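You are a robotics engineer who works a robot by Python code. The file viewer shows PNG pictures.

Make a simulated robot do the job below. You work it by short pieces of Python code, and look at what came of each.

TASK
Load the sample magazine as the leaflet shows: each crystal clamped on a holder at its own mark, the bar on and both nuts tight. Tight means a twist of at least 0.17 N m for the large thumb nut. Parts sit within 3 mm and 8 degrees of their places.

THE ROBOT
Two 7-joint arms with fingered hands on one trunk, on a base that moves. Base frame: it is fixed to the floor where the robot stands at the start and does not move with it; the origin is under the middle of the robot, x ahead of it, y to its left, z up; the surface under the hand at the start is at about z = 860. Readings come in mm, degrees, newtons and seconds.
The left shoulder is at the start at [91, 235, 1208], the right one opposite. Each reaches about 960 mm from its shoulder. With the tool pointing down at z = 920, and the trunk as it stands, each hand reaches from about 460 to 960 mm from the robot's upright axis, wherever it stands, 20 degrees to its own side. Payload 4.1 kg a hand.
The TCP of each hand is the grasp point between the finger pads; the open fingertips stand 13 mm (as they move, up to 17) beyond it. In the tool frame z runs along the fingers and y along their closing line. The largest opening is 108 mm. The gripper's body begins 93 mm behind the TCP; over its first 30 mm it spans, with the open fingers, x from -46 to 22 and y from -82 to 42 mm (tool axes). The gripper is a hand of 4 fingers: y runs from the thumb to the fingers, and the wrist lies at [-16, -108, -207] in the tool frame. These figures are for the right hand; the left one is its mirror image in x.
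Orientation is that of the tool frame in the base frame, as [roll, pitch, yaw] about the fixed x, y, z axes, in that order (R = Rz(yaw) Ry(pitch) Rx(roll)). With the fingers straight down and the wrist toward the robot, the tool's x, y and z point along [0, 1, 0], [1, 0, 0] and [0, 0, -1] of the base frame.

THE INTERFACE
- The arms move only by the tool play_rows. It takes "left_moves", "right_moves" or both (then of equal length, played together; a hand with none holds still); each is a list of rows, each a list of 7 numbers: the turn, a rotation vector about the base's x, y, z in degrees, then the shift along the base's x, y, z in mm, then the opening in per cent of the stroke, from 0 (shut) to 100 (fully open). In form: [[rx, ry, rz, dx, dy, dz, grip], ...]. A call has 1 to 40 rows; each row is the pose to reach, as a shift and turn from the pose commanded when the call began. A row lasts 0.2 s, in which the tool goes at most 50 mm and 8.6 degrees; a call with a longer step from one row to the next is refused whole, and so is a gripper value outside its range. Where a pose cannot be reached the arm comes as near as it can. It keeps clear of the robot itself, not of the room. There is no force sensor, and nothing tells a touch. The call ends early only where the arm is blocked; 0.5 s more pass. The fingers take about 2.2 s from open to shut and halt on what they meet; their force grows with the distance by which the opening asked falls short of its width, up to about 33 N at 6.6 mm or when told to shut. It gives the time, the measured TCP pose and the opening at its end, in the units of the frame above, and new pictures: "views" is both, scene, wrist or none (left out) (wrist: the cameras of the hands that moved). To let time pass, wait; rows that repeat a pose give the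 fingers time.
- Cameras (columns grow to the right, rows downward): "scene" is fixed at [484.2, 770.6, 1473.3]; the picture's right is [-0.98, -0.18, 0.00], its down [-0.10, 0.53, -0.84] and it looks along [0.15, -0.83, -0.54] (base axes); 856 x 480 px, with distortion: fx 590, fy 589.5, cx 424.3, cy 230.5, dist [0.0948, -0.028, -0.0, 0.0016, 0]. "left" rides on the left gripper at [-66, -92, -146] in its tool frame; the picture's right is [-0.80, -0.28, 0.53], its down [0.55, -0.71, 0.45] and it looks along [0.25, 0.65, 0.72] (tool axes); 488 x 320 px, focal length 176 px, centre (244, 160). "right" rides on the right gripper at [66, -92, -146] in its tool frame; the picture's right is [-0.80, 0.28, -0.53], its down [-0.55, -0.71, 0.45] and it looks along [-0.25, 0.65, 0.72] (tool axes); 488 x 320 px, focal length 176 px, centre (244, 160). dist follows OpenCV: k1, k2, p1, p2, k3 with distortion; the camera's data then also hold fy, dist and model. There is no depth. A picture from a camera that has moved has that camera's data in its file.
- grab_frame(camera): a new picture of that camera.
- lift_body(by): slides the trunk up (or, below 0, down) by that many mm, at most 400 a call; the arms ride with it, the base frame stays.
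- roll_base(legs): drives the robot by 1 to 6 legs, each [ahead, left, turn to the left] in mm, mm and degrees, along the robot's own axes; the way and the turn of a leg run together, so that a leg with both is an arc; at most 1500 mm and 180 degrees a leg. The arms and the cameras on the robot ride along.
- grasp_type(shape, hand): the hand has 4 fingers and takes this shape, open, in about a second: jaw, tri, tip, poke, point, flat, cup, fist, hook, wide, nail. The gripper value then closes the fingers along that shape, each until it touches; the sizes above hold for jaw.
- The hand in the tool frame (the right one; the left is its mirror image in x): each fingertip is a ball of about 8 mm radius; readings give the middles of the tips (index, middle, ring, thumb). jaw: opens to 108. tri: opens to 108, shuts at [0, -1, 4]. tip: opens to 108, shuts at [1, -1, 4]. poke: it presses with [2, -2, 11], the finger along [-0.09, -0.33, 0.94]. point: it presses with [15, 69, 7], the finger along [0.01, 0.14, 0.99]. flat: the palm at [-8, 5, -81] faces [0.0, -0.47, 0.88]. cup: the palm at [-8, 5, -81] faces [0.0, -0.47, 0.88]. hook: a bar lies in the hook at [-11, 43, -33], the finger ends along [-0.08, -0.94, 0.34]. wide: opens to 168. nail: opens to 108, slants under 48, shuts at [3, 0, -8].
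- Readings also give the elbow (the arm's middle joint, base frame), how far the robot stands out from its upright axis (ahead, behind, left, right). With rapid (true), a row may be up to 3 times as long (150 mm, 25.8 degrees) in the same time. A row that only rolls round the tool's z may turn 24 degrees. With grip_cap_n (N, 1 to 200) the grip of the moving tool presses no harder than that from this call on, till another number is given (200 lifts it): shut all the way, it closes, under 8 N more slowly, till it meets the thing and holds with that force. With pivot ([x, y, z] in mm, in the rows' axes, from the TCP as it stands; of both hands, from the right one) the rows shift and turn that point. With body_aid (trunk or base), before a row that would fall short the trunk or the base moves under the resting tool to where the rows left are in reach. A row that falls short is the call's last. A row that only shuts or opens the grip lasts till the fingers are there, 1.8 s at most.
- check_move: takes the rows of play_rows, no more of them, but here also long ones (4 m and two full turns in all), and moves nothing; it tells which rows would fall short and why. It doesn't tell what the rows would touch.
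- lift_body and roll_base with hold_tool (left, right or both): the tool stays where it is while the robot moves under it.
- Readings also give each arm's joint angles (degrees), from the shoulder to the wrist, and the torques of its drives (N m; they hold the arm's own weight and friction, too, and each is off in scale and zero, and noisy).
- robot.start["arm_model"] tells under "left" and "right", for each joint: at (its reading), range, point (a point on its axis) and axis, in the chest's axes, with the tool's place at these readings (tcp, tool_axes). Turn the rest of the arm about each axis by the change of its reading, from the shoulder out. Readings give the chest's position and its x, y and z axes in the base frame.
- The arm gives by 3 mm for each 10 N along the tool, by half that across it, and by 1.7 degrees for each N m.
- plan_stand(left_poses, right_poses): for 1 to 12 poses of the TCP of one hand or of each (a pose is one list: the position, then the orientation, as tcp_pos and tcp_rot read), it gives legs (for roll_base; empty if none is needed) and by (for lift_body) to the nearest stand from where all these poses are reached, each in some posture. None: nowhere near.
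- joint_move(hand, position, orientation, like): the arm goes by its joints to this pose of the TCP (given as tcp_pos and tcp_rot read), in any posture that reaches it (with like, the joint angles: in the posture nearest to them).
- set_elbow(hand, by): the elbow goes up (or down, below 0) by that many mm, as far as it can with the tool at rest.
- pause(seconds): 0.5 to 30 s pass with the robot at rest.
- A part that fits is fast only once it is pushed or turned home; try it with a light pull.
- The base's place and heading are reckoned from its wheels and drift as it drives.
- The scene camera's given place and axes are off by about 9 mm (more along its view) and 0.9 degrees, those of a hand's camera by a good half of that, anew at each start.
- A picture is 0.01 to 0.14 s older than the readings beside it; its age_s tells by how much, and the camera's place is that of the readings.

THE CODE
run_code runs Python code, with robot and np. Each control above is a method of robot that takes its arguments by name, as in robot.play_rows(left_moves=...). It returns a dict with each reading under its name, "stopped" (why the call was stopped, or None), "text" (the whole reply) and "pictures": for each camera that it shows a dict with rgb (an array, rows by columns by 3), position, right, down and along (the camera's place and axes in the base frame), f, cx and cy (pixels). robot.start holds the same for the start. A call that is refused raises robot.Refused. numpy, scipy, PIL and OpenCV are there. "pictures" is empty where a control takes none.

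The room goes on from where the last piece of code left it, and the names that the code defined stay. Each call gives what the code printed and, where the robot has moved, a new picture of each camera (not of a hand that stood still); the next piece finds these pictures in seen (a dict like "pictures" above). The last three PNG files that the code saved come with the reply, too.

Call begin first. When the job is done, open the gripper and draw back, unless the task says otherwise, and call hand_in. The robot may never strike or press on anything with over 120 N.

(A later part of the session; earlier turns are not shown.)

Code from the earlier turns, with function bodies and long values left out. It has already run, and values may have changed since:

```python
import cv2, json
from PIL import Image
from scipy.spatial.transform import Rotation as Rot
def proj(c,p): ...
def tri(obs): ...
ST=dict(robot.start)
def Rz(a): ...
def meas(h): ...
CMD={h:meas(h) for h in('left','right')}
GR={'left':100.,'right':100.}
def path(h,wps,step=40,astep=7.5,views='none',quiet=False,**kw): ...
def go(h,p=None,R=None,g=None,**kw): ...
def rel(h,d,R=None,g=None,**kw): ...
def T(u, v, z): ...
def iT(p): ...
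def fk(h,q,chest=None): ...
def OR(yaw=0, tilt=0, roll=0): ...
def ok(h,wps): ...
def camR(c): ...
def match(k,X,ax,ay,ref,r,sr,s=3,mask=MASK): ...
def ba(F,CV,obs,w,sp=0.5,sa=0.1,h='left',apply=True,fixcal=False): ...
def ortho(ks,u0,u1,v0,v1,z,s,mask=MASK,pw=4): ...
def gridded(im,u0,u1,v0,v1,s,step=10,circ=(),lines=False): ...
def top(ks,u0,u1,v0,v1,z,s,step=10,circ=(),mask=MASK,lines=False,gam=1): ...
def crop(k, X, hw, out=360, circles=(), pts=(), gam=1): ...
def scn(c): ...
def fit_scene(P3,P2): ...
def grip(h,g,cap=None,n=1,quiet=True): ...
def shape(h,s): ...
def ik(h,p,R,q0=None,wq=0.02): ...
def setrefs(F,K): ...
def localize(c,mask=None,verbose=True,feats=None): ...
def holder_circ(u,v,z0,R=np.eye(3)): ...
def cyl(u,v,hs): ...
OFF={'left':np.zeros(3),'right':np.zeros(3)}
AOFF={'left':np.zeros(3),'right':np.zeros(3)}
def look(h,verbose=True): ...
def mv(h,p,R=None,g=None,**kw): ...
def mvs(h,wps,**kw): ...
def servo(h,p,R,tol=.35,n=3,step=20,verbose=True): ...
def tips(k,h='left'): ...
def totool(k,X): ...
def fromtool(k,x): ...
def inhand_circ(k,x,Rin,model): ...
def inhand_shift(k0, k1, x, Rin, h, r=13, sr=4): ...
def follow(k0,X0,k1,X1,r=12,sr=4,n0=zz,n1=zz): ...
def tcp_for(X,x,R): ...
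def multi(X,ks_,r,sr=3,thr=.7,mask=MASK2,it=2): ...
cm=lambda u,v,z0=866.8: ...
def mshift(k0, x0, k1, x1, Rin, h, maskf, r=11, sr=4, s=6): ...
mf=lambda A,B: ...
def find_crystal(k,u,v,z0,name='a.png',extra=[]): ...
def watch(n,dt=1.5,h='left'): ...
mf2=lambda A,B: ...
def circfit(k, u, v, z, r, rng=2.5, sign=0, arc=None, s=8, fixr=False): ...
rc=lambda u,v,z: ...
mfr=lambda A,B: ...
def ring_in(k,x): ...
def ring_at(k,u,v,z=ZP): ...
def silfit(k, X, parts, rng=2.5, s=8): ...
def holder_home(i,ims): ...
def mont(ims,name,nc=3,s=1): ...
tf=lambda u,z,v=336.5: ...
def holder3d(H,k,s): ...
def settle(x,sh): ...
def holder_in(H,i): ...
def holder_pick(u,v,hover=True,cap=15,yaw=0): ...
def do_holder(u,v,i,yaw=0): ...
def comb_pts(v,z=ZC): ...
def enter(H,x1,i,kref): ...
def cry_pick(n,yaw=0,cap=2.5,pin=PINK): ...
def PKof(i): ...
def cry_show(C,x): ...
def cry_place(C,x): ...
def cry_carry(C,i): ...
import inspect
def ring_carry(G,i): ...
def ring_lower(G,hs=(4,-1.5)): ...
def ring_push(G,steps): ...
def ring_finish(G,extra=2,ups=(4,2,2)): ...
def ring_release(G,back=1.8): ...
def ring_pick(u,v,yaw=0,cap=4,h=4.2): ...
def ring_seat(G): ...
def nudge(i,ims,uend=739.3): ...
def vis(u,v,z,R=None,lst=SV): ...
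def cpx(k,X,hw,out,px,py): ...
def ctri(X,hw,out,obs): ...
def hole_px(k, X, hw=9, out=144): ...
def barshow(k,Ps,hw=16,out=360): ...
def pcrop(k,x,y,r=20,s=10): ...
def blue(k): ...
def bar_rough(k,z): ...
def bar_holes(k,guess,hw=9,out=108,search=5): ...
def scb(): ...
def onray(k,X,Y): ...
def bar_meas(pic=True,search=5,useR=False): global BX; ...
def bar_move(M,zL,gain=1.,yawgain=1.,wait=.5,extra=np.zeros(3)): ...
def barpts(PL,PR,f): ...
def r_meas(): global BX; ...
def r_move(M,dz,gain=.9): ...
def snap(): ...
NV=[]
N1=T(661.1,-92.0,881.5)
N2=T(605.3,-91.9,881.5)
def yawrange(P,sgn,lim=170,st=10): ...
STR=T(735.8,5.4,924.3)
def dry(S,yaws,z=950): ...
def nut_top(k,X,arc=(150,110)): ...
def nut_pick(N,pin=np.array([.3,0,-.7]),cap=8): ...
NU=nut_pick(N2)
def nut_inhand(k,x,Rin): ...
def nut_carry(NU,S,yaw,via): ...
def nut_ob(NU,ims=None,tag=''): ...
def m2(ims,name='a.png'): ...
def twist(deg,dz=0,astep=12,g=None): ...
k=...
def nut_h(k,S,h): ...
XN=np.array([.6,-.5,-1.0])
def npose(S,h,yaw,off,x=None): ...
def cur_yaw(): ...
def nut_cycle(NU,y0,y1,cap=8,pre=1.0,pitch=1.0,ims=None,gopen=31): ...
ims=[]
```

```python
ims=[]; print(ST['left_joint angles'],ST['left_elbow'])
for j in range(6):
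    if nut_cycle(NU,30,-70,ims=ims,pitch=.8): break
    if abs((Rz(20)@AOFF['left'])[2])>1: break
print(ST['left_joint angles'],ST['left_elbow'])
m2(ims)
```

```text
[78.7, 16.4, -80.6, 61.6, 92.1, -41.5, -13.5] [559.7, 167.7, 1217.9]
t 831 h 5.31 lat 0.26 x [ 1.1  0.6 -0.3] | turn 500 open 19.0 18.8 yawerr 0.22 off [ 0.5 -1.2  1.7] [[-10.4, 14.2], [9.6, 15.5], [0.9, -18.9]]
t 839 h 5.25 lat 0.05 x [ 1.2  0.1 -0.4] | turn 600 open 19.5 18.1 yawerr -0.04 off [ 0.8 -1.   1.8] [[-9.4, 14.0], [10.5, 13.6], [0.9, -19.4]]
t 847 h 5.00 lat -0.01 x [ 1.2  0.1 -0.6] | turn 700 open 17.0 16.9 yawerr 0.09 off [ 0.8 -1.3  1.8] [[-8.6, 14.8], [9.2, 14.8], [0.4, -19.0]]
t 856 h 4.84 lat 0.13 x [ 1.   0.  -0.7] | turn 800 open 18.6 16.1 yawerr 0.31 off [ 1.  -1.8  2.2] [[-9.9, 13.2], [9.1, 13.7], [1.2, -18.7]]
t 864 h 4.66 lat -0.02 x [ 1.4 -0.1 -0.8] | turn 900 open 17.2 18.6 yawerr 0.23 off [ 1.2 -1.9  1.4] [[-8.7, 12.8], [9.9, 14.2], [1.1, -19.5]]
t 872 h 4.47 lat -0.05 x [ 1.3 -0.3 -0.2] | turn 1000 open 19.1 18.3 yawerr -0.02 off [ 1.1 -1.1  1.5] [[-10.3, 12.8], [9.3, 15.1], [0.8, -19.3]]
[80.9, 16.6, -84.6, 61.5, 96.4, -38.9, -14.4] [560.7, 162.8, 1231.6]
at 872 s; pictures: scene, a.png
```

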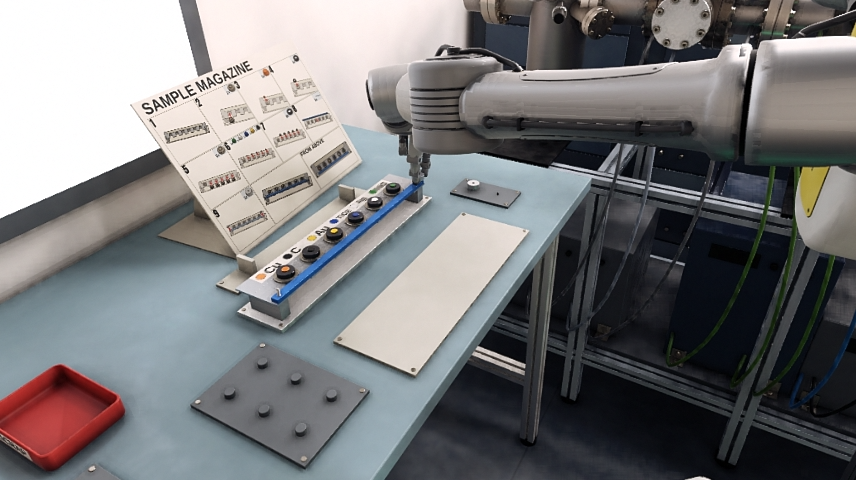

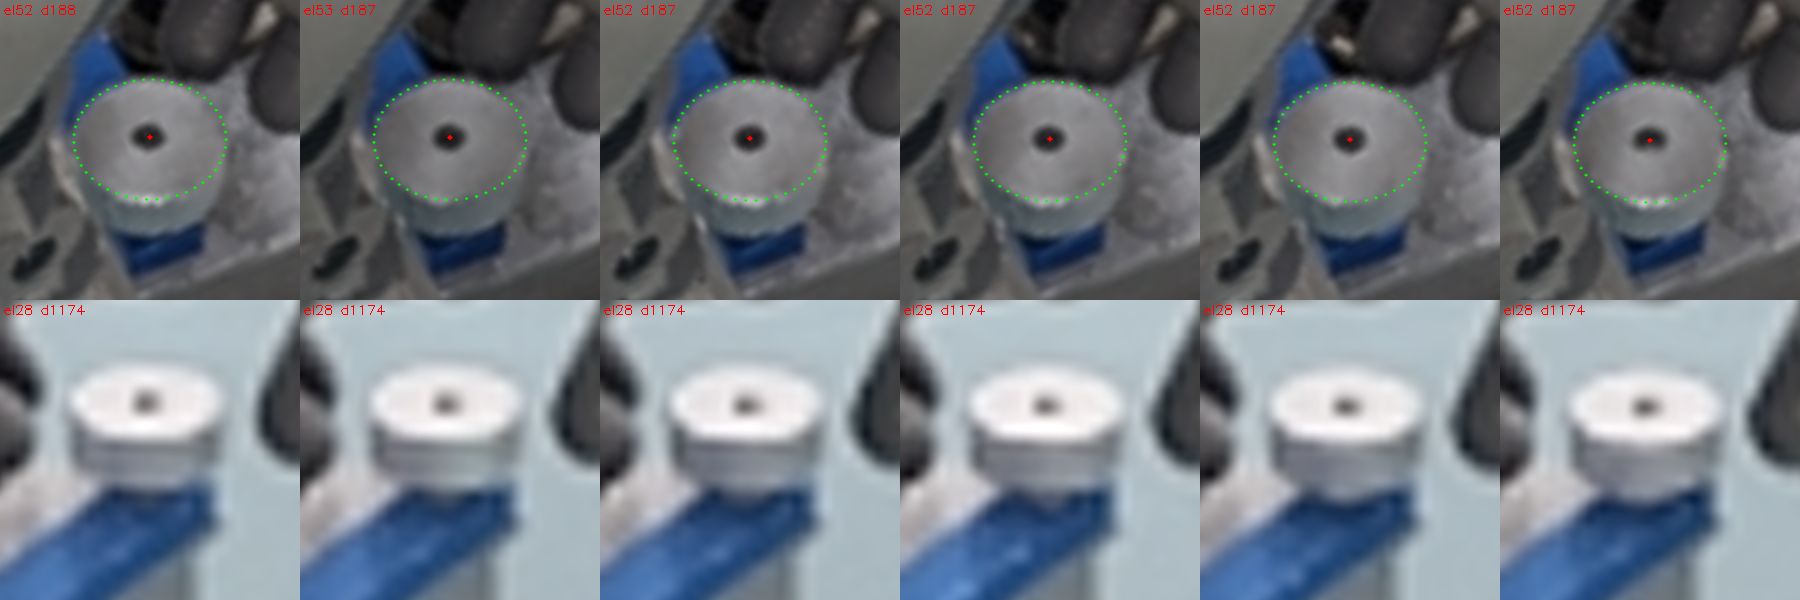

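```python
XN=np.array([.5,-.8,-.7]); ims=[]
for j in range(10):
    if nut_cycle(NU,30,-70,ims=ims,pitch=.8,pre=.2): break
    if abs((Rz(20)@AOFF['left'])[2])>1: break
print(ST['left_joint angles'],ST['left_elbow'])
m2(ims[1::2])
```

```text
t 881 h 4.40 lat 0.03 x [ 0.1 -0.8 -0.3] | turn 1100 open 18.1 16.4 yawerr 0.12 off [ 1.6 -1.8  0.7] [[-9.8, 13.2], [9.0, 13.2], [0.8, -20.0]]
t 889 h 3.95 lat 0.20 x [ 0.6 -0.1  0.3] | turn 1200 open 19.5 17.7 yawerr 0.22 off [ 1.4 -1.1  1.5] [[-9.7, 13.8], [10.7, 13.7], [1.2, -18.8]]
t 897 h 3.57 lat 0.01 x [ 1.5  0.3 -0.9] | turn 1300 open 19.1 19.0 yawerr -0.23 off [ 1.1 -1.   0.5] [[-8.3, 14.2], [8.9, 14.3], [1.3, -18.8]]
t 905 h 3.53 lat 0.11 x [ 1.1  0.1 -0.4] | turn 1400 open 18.5 18.3 yawerr 0.25 off [ 1.5 -0.8 -0.1] [[-9.4, 13.8], [9.4, 14.9], [0.8, -19.4]]
t 914 h 3.10 lat 0.28 x [ 0.5  0.1 -0.2] | turn 1500 open 20.9 19.5 yawerr 0.26 off [ 1.4 -1.2  0.5] [[-10.4, 12.7], [9.0, 15.2], [1.2, -19.4]]
t 922 h 2.88 lat 0.09 x [ 1.2  0.1 -1. ] | turn 1600 open 15.3 16.0 yawerr -0.00 off [ 1.7 -1.5  0.4] [[-9.1, 14.1], [8.6, 13.9], [0.9, -20.5]]
t 930 h 2.90 lat 0.27 x [ 0.4 -1.  -0.7] | turn 1700 open 15.2 15.9 yawerr 0.28 off [ 1.5 -1.2  1.1] [[-9.7, 13.3], [10.3, 12.5], [1.6, -20.4]]
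t 939 h 2.80 lat 0.25 x [ 0.1 -0.7 -0.9] | turn 1800 open 18.2 17.4 yawerr 0.45 off [ 2.3 -1.   0.4] [[-9.9, 14.2], [10.0, 14.1], [0.4, -20.0]]
t 947 h 2.66 lat 0.20 x [ 1.1  0.2 -1.4] | turn 1900 open 16.6 16.6 yawerr 0.13 off [ 1.6 -1.2  1.1] [[-10.0, 14.3], [9.7, 14.5], [1.2, -19.1]]
t 955 h 2.53 lat 0.05 x [ 0.7 -0.9 -0.8] | turn 2000 open 17.9 16.7 yawerr 0.27 off [ 1.9 -1.1  0.2] [[-8.2, 14.5], [10.7, 14.1], [1.1, -20.7]]
[81.2, 16.7, -85.3, 61.8, 96.4, -38.2, -13.7] [559.6, 160.8, 1232.1]
at 955 s; pictures: scene, a.png
```

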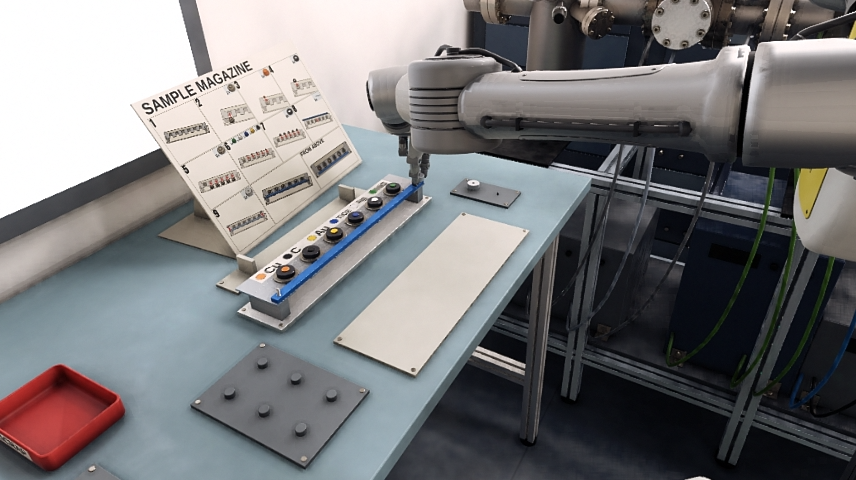

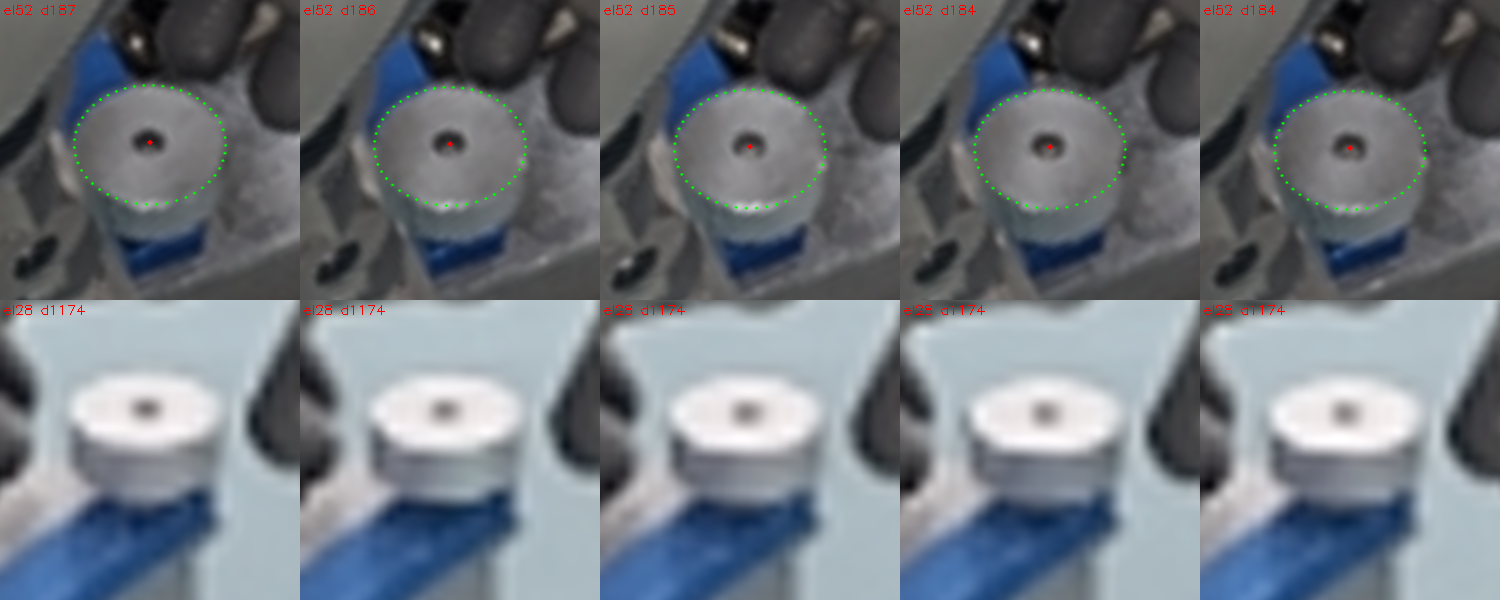

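```python
def white_c(im):
    g=im.astype(float).mean(2); r=im[...,0].astype(float); w=np.clip((r-205)/25,0,1); w[:40]=0; w[175:]=0; w[:,:50]=0; w[:,250:]=0
    m=(w>.5).astype(np.uint8); cs,_=cv2.findContours(m,cv2.RETR_EXTERNAL,cv2.CHAIN_APPROX_NONE); c=max(cs,key=cv2.contourArea); f=np.zeros_like(m); cv2.drawContours(f,[c],0,1,-1)
    w=np.maximum(w*cv2.dilate(f,np.ones((9,9))),cv2.erode(f,np.ones((9,9)))); Y,X=np.mgrid[:300,:300]
    return (w*X).sum()/w.sum(),(w*Y).sum()/w.sum()
for a in ims:
    x,y=white_c(a[1]); print(round(x,2),round(-3+(149.5-y)/6.25/np.cos(np.radians(28)),2))
mont([a[0] for a in ims],'a.png',5)
```

```text
144.48 4.53
143.97 4.27
145.21 4.1
145.64 3.87
144.89 3.67
144.68 3.47
144.16 3.25
144.85 3.21
144.74 3.18
144.93 3.26
at 955 s; pictures: a.png
```

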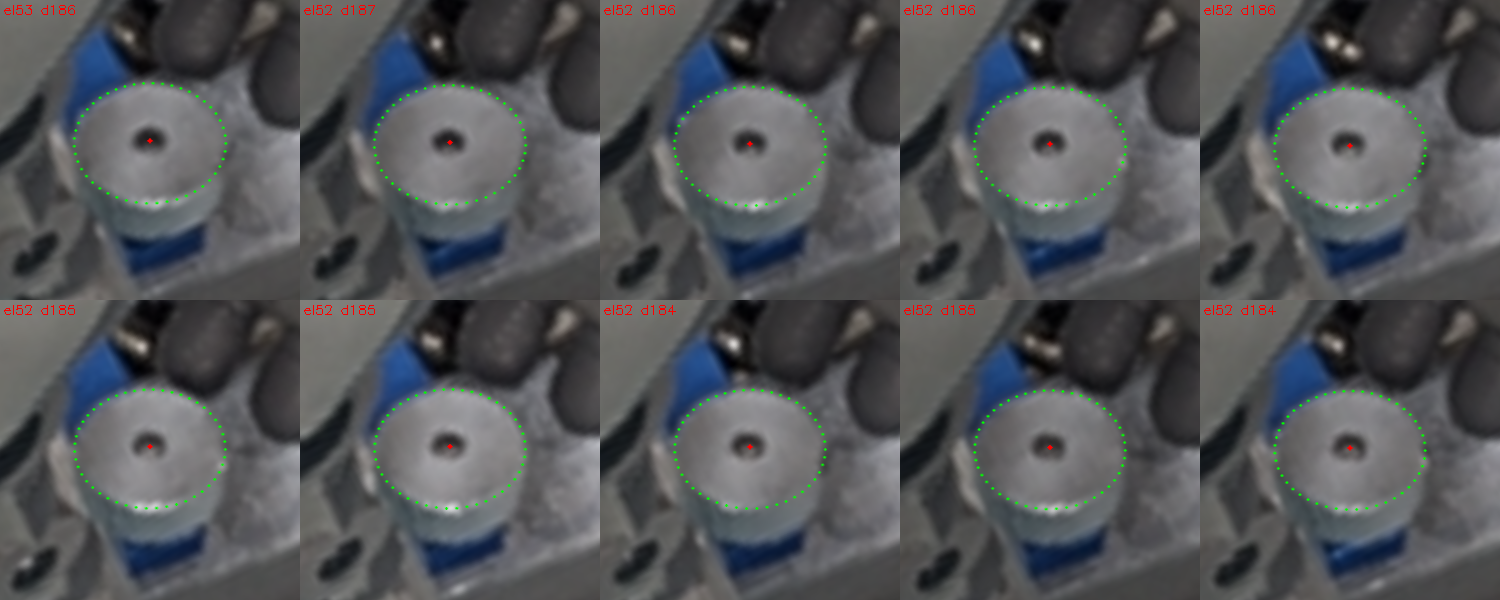

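```python
Xc=T(633,-92,867)
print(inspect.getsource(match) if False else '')
for c in [(578,-68),(578,-117),(688,-68),(688,-117)]:
    X,n,e=multi(T(c[0],c[1],867),NV[1:],6,sr=4); print(iT(X),n,e)
Image.fromarray(top(NV[2:5],560,710,-135,-50,866,6,step=10)).save('b.png')
def nut_torque(NU,y0,steps,cap,closed=True):
    S=NU['S']; off=NU['off']
    if GR['left']<20: grip('left',31)
    twist(y0+4-cur_yaw(),astep=18); p,R=npose(S,NU['h'],y0,off); go('left',p,R,quiet=True)
    k=look('left',False); s=scb(); x,y=white_c(crop(s,S+[0,0,-3],24,300,gam=.8)); print('scene h %.2f'%(-3+(149.5-y)/6.25/np.cos(np.radians(28))),'x',totool(k,S+[0,0,NU['h']]).round(1))
    if closed: grip('left',0,cap=cap,n=2)
    y=y0; out=[]
    for d in [0]+list(steps):
        if d:
            n=int(np.ceil(abs(d)/5)); path('left',[npose(S,NU['h'],y+d*i/n,off) for i in range(1,n+1)],astep=8.5,quiet=True); y+=d
        k=look('left',False); ae=Rz(20)@AOFF['left']; pm,Rm=meas('left'); am=np.degrees(Rot.from_matrix(Rm@CMD['left'][1].T).as_rotvec())[2]
        print('y %.0f cam %.2f meas %.2f'%(y,ae[2],am),'off',iT(OFF['left']).round(1),'tq',ST['left_joint torques'][4:],[f[:2] for i,f in enumerate(ST['left_fingertips']) if i!=2],k['raw']['nf']); out.append((y,ae[2],am,ST['left_joint torques'][6]))
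    return np.array(out)
NU['h']=2.7
FR=nut_torque(NU,30,[-8]*5,0,closed=False)
T1=nut_torque(NU,30,[-8]*5,16)
```

```text
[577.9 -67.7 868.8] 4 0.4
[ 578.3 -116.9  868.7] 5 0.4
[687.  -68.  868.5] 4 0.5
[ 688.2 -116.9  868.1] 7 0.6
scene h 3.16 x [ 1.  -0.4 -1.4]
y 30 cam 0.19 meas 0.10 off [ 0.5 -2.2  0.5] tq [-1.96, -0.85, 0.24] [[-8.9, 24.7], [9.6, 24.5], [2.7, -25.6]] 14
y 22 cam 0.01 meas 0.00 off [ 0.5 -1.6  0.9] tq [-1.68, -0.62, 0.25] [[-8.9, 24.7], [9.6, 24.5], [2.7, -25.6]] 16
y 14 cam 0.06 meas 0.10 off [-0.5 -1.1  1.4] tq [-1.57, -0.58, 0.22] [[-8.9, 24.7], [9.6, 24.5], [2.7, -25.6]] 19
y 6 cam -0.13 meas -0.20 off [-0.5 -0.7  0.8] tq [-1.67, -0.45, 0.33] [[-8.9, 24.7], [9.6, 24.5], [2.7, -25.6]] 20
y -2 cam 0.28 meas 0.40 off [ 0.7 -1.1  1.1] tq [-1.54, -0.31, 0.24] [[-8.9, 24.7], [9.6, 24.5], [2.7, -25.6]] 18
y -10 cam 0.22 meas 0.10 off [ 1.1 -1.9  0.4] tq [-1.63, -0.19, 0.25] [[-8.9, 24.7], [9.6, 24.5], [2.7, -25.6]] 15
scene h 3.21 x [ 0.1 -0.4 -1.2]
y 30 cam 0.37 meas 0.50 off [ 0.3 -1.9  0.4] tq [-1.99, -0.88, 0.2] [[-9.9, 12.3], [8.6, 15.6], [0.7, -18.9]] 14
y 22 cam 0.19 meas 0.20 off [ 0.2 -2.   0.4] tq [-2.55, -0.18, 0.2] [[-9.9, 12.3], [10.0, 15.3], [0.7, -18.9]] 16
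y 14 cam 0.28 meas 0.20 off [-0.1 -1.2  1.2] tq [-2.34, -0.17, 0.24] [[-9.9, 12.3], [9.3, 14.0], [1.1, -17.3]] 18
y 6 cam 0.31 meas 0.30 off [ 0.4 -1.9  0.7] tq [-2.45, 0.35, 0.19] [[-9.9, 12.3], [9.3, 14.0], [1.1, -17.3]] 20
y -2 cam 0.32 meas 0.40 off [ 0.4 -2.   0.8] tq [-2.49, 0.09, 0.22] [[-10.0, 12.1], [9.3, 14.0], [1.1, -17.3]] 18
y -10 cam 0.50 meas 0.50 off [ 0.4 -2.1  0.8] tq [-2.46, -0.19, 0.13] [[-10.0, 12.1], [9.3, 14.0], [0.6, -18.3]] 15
at 972 s; pictures: scene, left, b.png
```

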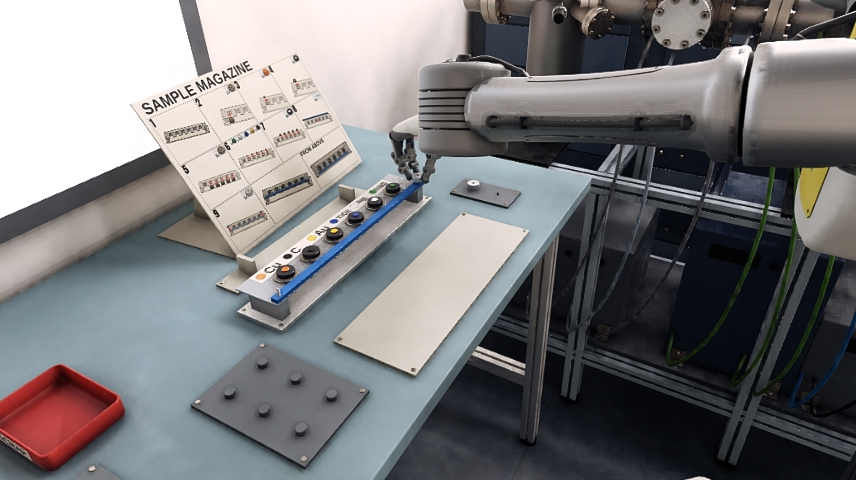

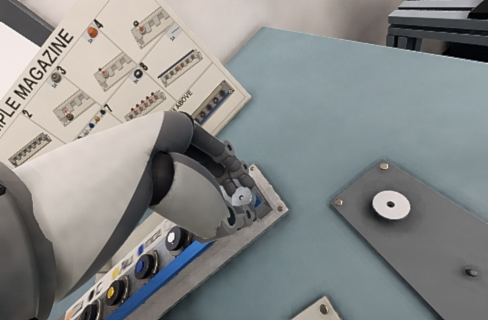

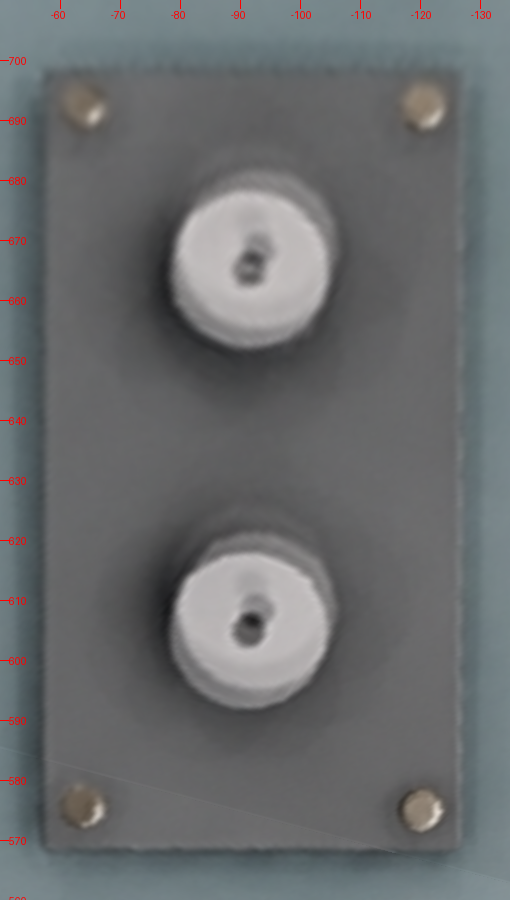

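```python
def scene_h(S,n=3):
    o=[]
    for j in range(n):
        s=scb(); x,y=white_c(crop(s,S+[0,0,-3],24,300,gam=.8)); el=np.arcsin((s['position']-S)[2]/np.linalg.norm(s['position']-S)); o.append(-3+(149.5-y)/6.25/np.cos(el))
    return np.round(o,2)
grip('left',36); rel('left',[0,0,22],step=8,quiet=True)
QV=[]
for p,R in [((735,40,950),OR(-10)),((690,40,945),OR(0)),((650,30,935),OR(0)),((690,110,945),OR(0)),((760,110,950),OR(0)),((780,40,950),OR(0)),((700,-10,950),OR(25))]: vis(*p,R=R,lst=QV)
print(scene_h(STR))
X=STR+[0,0,2.5]; ob=[]
for k in QV:
    q=iT(X); a=circfit(k,q[0],q[1],q[2],12.15,rng=2.5,sign=-1); ob.append((k,)+tuple(np.ravel(proj(k,T(a[0],a[1],q[2]))))); print([float(z) for z in a])
P,e=tri(ob); print(iT(P),np.round(e,1).tolist())
mont([crop(k,STR-[0,0,6],24,360,[(P,12),(P-[0,0,10],12)],pts=[T(728.8,-4.5,911),T(742.8,-4.5,911),T(728.8,25,911),T(742.8,25,911),T(728.8,-4.5,905)],gam=.8) for k in QV],'a.png',4)
```

```text
0 [735.8  40.  950.3] 18
1 [689.1  40.  946. ] 23
2 [649.6  29.2 934.5] 22
3 [690.9 110.4 944.4] 18
4 [760.9 109.9 950. ] 24
5 [780.1  38.6 949.6] 19
6 [699.2  -9.1 950.6] 14
[3.1 3.1 3.1]
[735.9, 5.49, 12.02, 0.09]
[736.0, 5.61, 12.16, 0.11]
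[735.7, 5.47, 12.1, 0.14]
[735.69, 5.49, 12.24, 0.09]
[736.13, 5.36, 12.12, 0.07]
[735.78, 5.87, 12.15, 0.08]
[735.56, 5.84, 12.09, 0.28]
[735.7   5.6 927.1] [[-0.0, 0.1], [0.0, 0.1], [-0.2, -0.1], [-0.1, -0.1], [0.1, 0.4], [0.3, -0.1], [0.1, -0.2]]
at 984 s; pictures: scene, left, a.png
```

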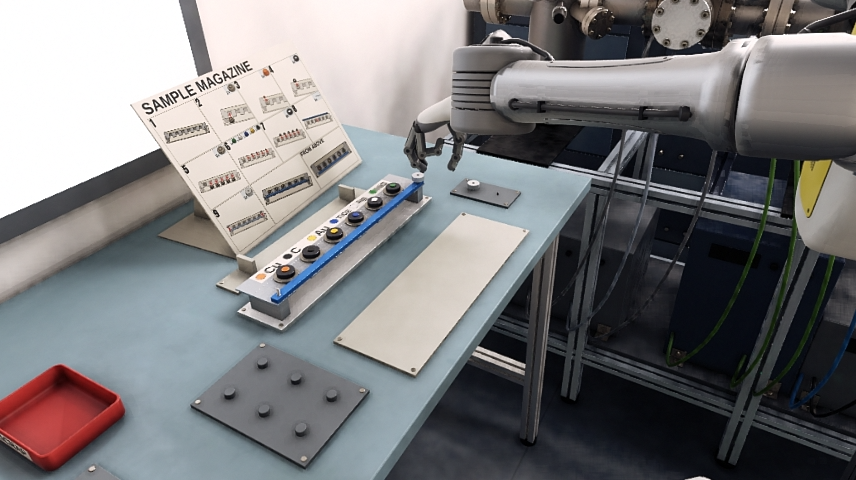

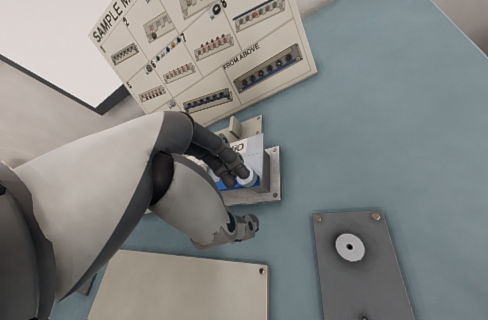

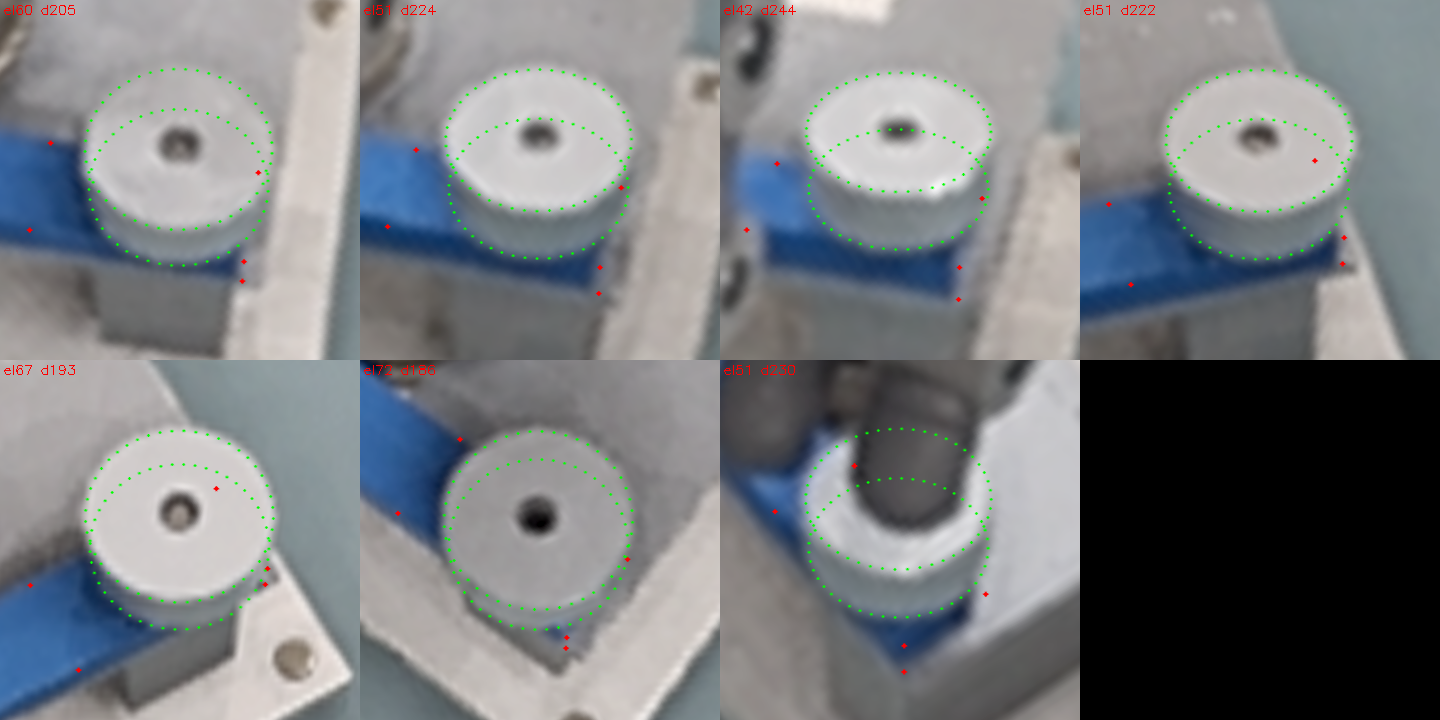

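```python
print(ST['left_joint angles'],ST['left_elbow'])
wps=[(T(690,60,965),OR(0)),(T(675,70,950),OR(0,25)),(T(670,70,925),OR(0,45))]
if ok('left',wps):
    q=None
    for w in wps:
        q,e=ik('left',w[0],w[1],q0=q); print(q.round(),[iT(x).round().tolist() for x in fk('left',q)[2][3:]])
```

```text
[83.3, 5.9, -89.4, 70.7, 50.0, -86.0, 113.8] [525.4, 97.8, 1222.2]
[ 81.  24. -92.  92.  44. -71.  98.] [[472.0, 391.0, 1248.0], [511.0, 296.0, 1209.0], [582.0, 76.0, 1172.0], [615.0, 76.0, 1128.0]]
[  74.   24. -100.   99.    8.  -82.  116.] [[460.0, 407.0, 1197.0], [481.0, 315.0, 1141.0], [489.0, 86.0, 1092.0], [538.0, 86.0, 1066.0]]
[  69.   19. -110.   91.  -13.  -91.  127.] [[446.0, 385.0, 1150.0], [464.0, 304.0, 1077.0], [447.0, 86.0, 995.0], [502.0, 86.0, 987.0]]
at 984 s; pictures: scene
```

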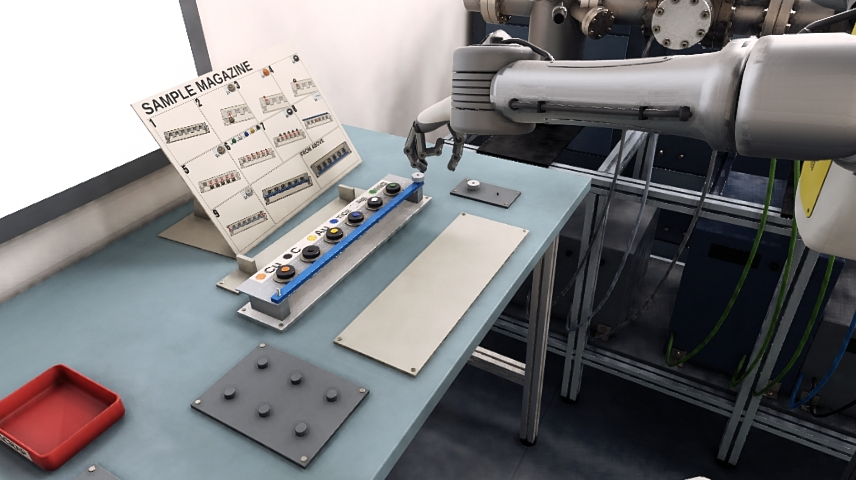

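```python
LV=[]
mvs('left',[(T(690,60,970),OR(0),15),(T(700,80,965),OR(0,25)),(T(700,80,960),OR(0,50))],astep=6)
k=look('left'); LV.append(k)
mv('left',T(755,85,958),OR(0,54),step=15); k=look('left'); LV.append(k)
mv('left',T(775,85,960),OR(0,54),step=15); k=look('left'); LV.append(k)
mont([crop(k,STR-[0,0,7],20,480,gam=.8) for k in LV]+[crop(k,STR-[0,0,7],20,480,[(T(735.7,5.6,927.1),12),(T(735.7,5.6,917.1),12),(T(735.7,5.6,911),6)],gam=.8) for k in LV],'a.png',3)
mont([crop(LV[0],N1-[0,0,8],20,480,gam=.8),crop(LV[0],N2-[0,0,8],20,480,gam=.8)],'b.png',2)
```

```text
look left tcp [700.24, 81.96, 959.37] rot [-0.48, -49.87, 0.08] off [ 1.1 -1.1  0.6] nf 6 dp [ 0.2 -0.3  0.2] open 15.8
look left tcp [754.95, 84.84, 958.36] rot [0.23, -53.81, 0.2] off [ 1.1 -1.3  0.9] nf 7 dp [0.8 0.2 0.5] open 15.8
look left tcp [774.96, 85.32, 959.89] rot [-0.15, -54.49, -0.11] off [ 1.  -1.   0.8] nf 8 dp [0.4 0.3 0.2] open 15.8
at 990 s; pictures: scene, left, a.png, b.png
```

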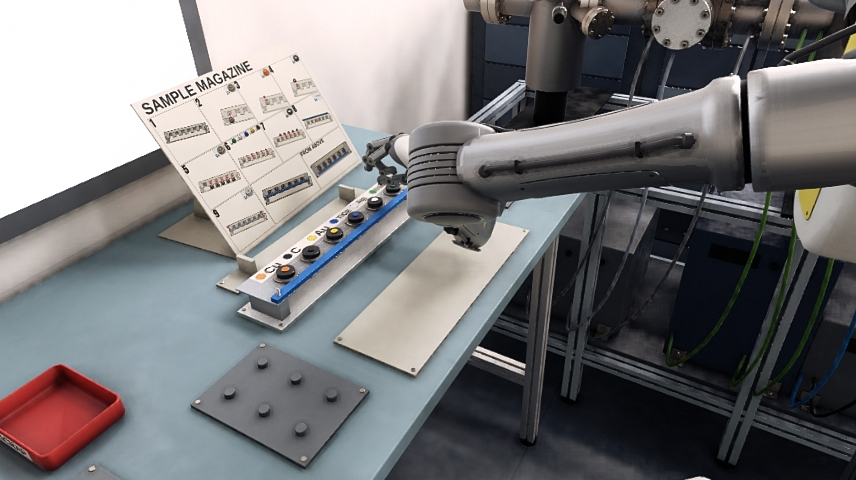

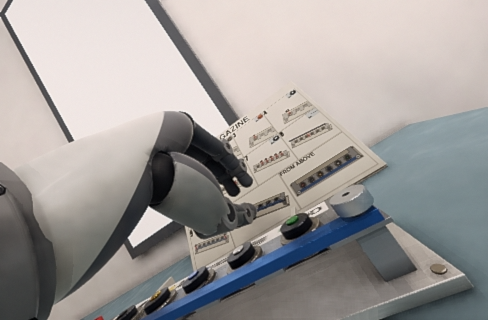

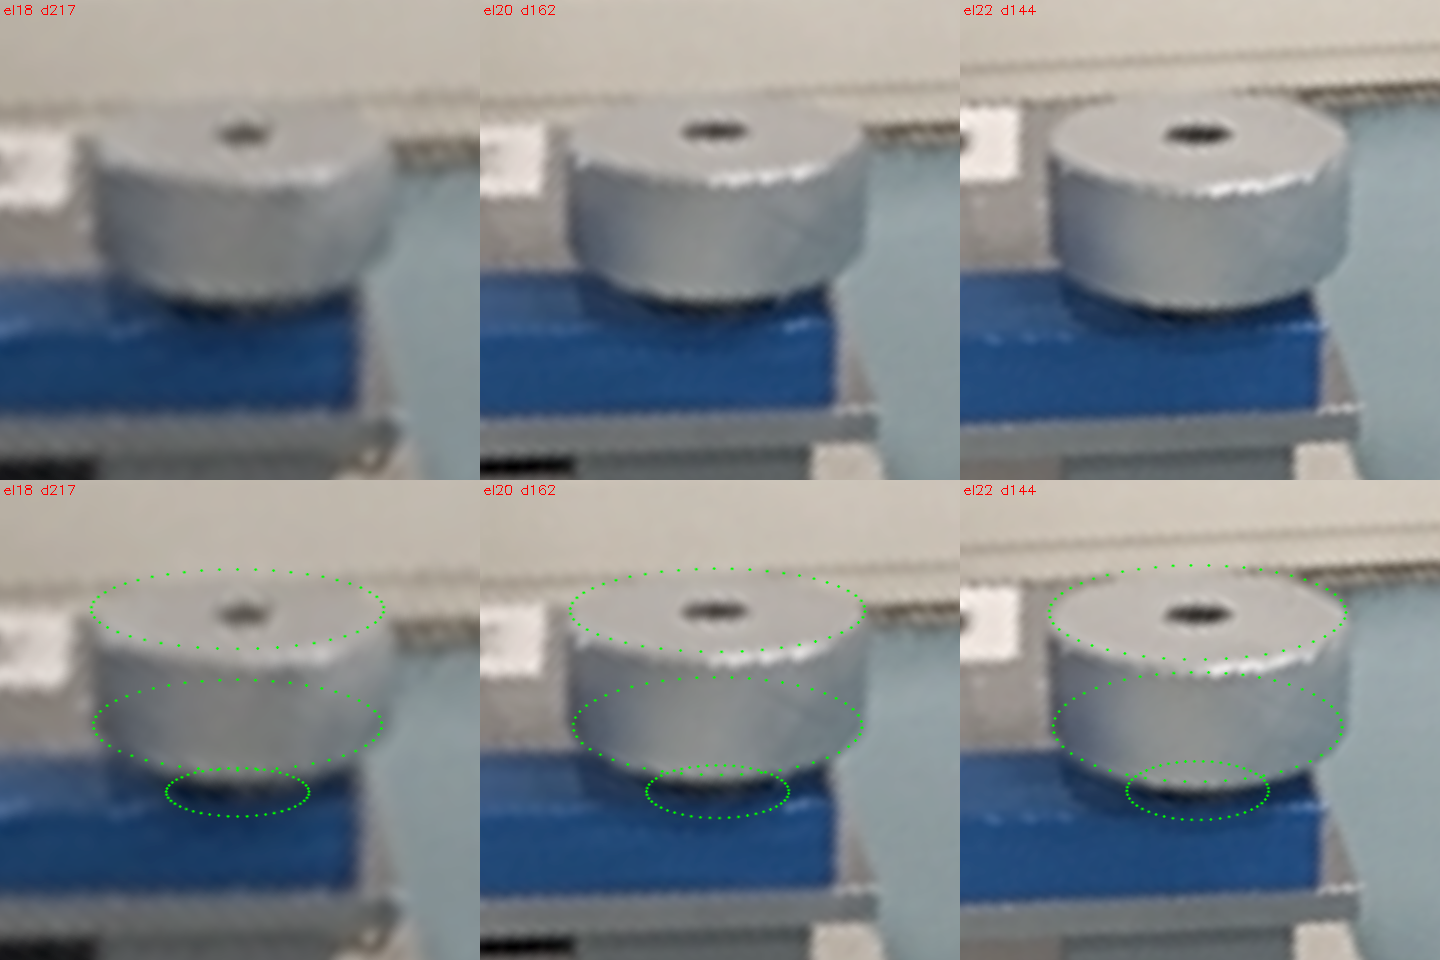

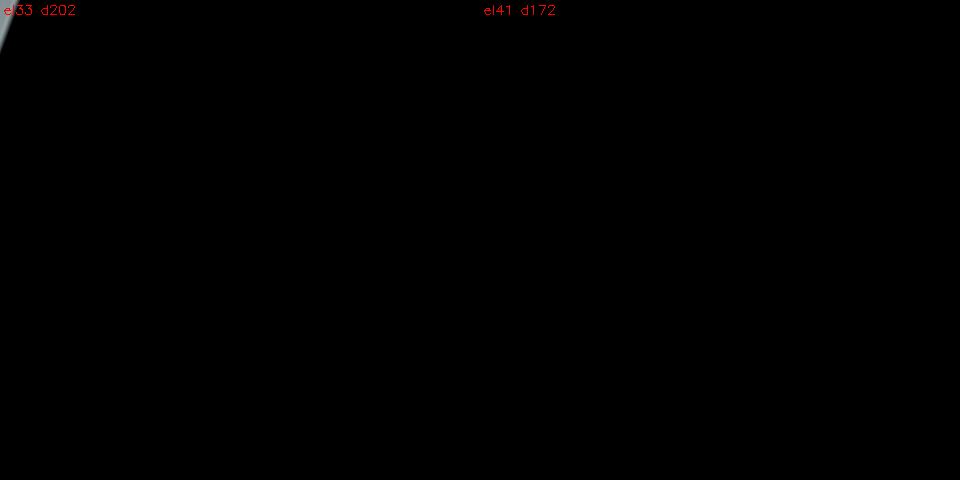

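```python
mvs('left',[(T(720,70,970),OR(0,50)),(T(730,30,965),OR(0,20)),(T(735,6,955),OR(0),31)],astep=7)
def wrench(q,dt):
    # external wrench at the TCP from drive torque differences (least squares with mild priors)
    p,R,pts=fk('left',q); A=[]
    for i in range(7):
        q2=np.array(q,float); q2[i]+=.01; p2,R2,_=fk('left',q2); w=Rot.from_matrix(R2@R.T).as_rotvec()/np.radians(.01); v=(p2-p)/np.radians(.01)/1000
        A.append(np.r_[v,w])
    A=-np.array(A); sg=np.array([.5,.5,.3,.3,.08,.08,.04]); pr=np.array([10,10,10,.12,.12,2.])
    return np.linalg.lstsq(np.vstack([A/sg[:,None],np.diag(1/pr)]),np.r_[dt/sg,np.zeros(6)],rcond=None)[0]
def nut_run(NU,y0,steps,cap,free=None,stop=None):
    S=NU['S']; off=NU['off']
    if GR['left']<20: grip('left',31)
    twist(y0+6-cur_yaw(),astep=18); p,R=npose(S,NU['h'],y0+6,off); go('left',p,R,step=8,quiet=True); p,R=npose(S,NU['h'],y0,off); go('left',p,R,quiet=True)
    k=look('left',False); print('scene h',scene_h(S,2),'x',totool(k,S+[0,0,NU['h']]).round(1))
    if cap: grip('left',0,cap=cap,n=2)
    y=y0; out=[]
    for j,d in enumerate([0]+list(steps)):
        if d:
            n=int(np.ceil(abs(d)/5)); path('left',[npose(S,NU['h'],y+d*i/n,off) for i in range(1,n+1)],astep=8.5,quiet=True); y+=d
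        tq=np.array(ST['left_joint torques']); q=np.array(ST['left_joint angles'])
        k=look('left',False); ae=Rz(20)@AOFF['left']; pm,Rm=meas('left'); am=np.degrees(Rot.from_matrix(Rm@CMD['left'][1].T).as_rotvec())[2]
        tq=(tq+np.array(ST['left_joint torques']))/2; o=dict(y=y,cam=ae[2],meas=am,tq=tq,q=q); w=''
        if free is not None:
            W=wrench(q,tq-free[j]['tq']); o['Mz']=W[5]; w='F %s Mz %.2f'%(W[:3].round(1),W[5])
        print('y %.0f cam %.2f meas %.2f'%(y,ae[2],am),w,'tq',tq.round(2)[3:],'open',ST['left_opening'],[f[:2] for i,f in enumerate(ST['left_fingertips']) if i!=2] if cap else ''); out.append(o)
        if stop and len(out)>2 and np.mean([a['cam']+a['meas'] for a in out[-2:]])/2>stop: break
    return out
XN=np.array([.5,-.8,-.5]); NU['h']=2.8
FR=nut_run(NU,30,[-10]*5,0)
T2=nut_run(NU,30,[-10]*5,24,FR,stop=.85)
```

```text
scene h [3.1 3.1] x [ 0.4 -0.2 -1.1]
y 30 cam 0.07 meas 0.10  tq [-2.6 -1.6 -0.7  0.3] open 31.4 
y 20 cam 0.14 meas 0.10  tq [-2.1 -1.7 -0.7  0.3] open 31.4 
y 10 cam 0.33 meas 0.40  tq [-2.1 -1.7 -0.5  0.3] open 31.4 
y 0 cam 0.11 meas 0.10  tq [-2.3 -1.7 -0.6  0.2] open 31.4 
y -10 cam 0.02 meas 0.10  tq [-2.  -1.5 -0.4  0.3] open 31.4 
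y -20 cam -0.03 meas -0.10  tq [-2.  -1.4 -0.1  0.2] open 31.4 
scene h [3.1 3.1] x [ 0.4 -0.4 -1.1]
y 30 cam 0.14 meas 0.10 F [1.6 1.1 0.4] Mz 0.00 tq [-1.5 -1.7 -0.5  0.3] open 17.2 [[-9.6, 12.6], [9.6, 14.2], [0.7, -17.5]]
y 20 cam 0.35 meas 0.40 F [ 1.7  0.5 -2.1] Mz 0.16 tq [-1.9 -2.  -0.6  0.1] open 15.8 [[-9.2, 13.6], [9.6, 14.2], [-0.3, -17.4]]
y 10 cam 0.36 meas 0.40 F [-0.8  2.2 -2.1] Mz 0.22 tq [-1.6 -2.4  0.1  0.3] open 14.3 [[-10.0, 13.1], [11.3, 12.5], [-0.3, -17.4]]
y 0 cam 0.55 meas 0.60 F [-2.7  8.3  1.9] Mz 0.48 tq [-0.8 -2.6  1.4  0.3] open 14.0 [[-11.4, 14.0], [11.0, 10.6], [-0.3, -17.4]]
y -10 cam 0.88 meas 0.90 F [-0.1  6.9  0.9] Mz 0.41 tq [-0.7 -2.1  1.3  0.3] open 13.6 [[-9.3, 13.4], [8.6, 11.7], [1.4, -18.7]]
y -20 cam 0.47 meas 0.40 F [ 3.3  3.7 -1.6] Mz 0.24 tq [ 0.4 -1.6  1.2  0.2] open 13.5 [[-9.9, 13.1], [8.6, 11.7], [1.0, -17.6]]
at 1009 s; pictures: scene, left
```

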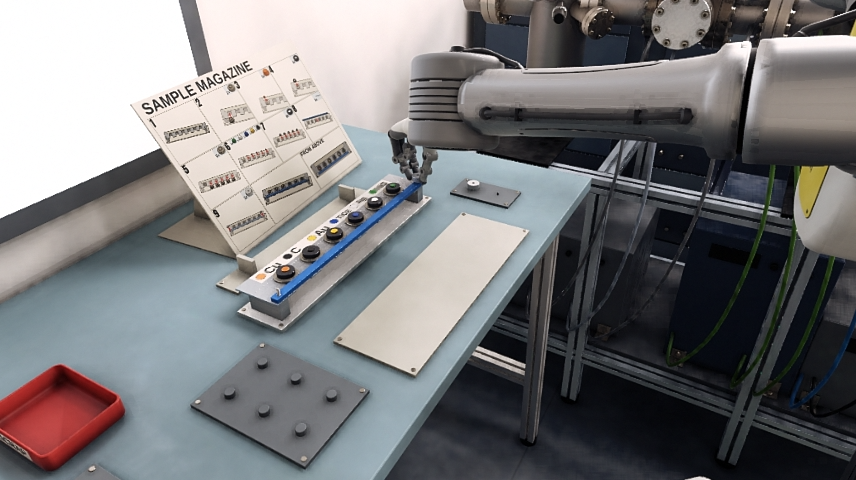

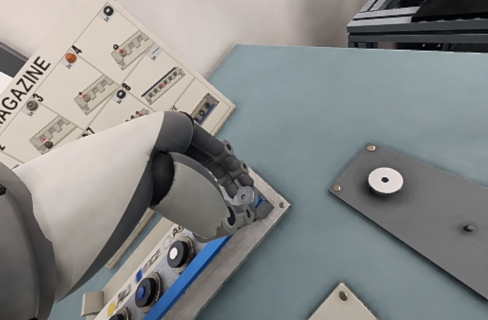

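```python
tq0=np.array(ST['left_joint torques']); grip('left',31); k=look('left',False); print('released yaw',(Rz(20)@AOFF['left']).round(2), wrench(np.array(ST['left_joint angles']),tq0-np.array(ST['left_joint torques'])).round(2))
T3=nut_run(NU,30,[-10]*4,24,FR,stop=.85)
tq0=np.array(ST['left_joint torques']); grip('left',31); k=look('left',False); print('released yaw',(Rz(20)@AOFF['left']).round(2), wrench(np.array(ST['left_joint angles']),tq0-np.array(ST['left_joint torques'])).round(2))
twist(30-cur_yaw(),astep=18); print(scene_h(STR))
```

```text
released yaw [ 0.  -0.2 -0.1] [ 2.6  5.2  0.7 -0.1  0.   0.4]
scene h [3.1 3.1] x [ 0.  -0.5 -1.3]
y 30 cam -0.04 meas 0.00 F [-0.7 -1.6 -2.2] Mz 0.08 tq [-2.8 -2.1 -1.1  0.2] open 16.3 [[-9.4, 14.0], [9.7, 15.2], [-0.3, -16.7]]
y 20 cam 0.06 meas 0.10 F [-1.  -1.8 -2.8] Mz 0.02 tq [-2.5 -2.2 -1.1  0.3] open 16.2 [[-9.4, 14.0], [10.8, 13.7], [-0.8, -16.5]]
y 10 cam 0.70 meas 0.70 F [-4.3  1.9 -0.6] Mz 0.30 tq [-3.1 -2.9 -0.4  0.2] open 15.7 [[-9.4, 14.0], [10.8, 13.7], [-0.8, -16.5]]
y 0 cam 0.61 meas 0.60 F [-4.6  2.1 -0.3] Mz 0.44 tq [-2.9 -2.6 -0.   0.2] open 15.6 [[-9.4, 14.0], [9.6, 13.2], [0.7, -17.9]]
y -10 cam 0.85 meas 0.80 F [-3.8  2.  -2. ] Mz 0.35 tq [-3.1 -2.6 -0.1  0.1] open 15.6 [[-9.4, 14.0], [9.6, 13.2], [0.7, -17.9]]
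released yaw [ 0.4 -0.1  0.4] [-4.4  3.1 -0.6  0.   0.1  0.3]
[3.1 3.2 3.2]
at 1021 s; pictures: scene, left
```

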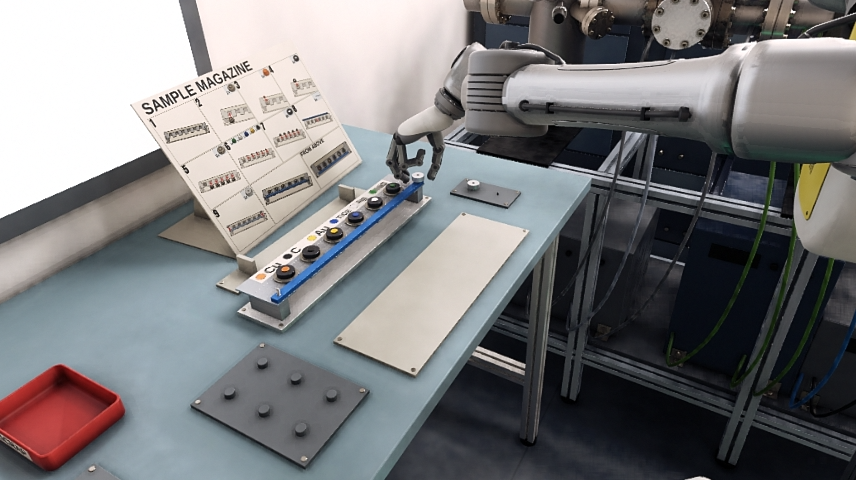

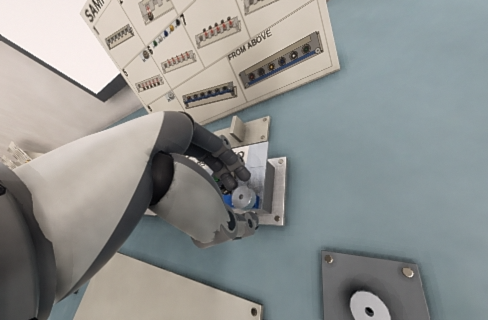

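```python
grip('left',36,cap=8); rel('left',[0,0,32],step=8,quiet=True)
NUR=NU
if ok('left',[(None,OR(0)),(T(661,-62,940),OR(0)),(T(661,-92,910),OR(0)),(T(661,-92,880),OR(0))]):
    NU=nut_pick(N1,pin=np.array([.6,-.4,-.7])); mont(NU['ims'],'a.png',3)
```

```text
[661.6 -92.6 881.5] 0.08
 rel [-0.1 -0.4 -0.8] 0.18 [661.3 -92.3 881.5]
 rel [ 1.8 -1.1 -1.3] 0.18 [661.1 -92.7 881.5]
 rel [ 0.3 -0.2 -0.1] 0.17 [661.  -92.6 881.5]
grip 0 17.1 [[-9.2, 14.9, 4.1], [8.9, 15.9, 4.1], [27.1, -6.3, -69.9], [0.2, -18.1, 2.8]]
[[-9.2, 14.9, 4.1], [8.9, 15.9, 4.1], [27.2, -3.7, -71.1], [0.2, -18.1, 2.8]] 17.0
at 1032 s; pictures: scene, left, a.png
```

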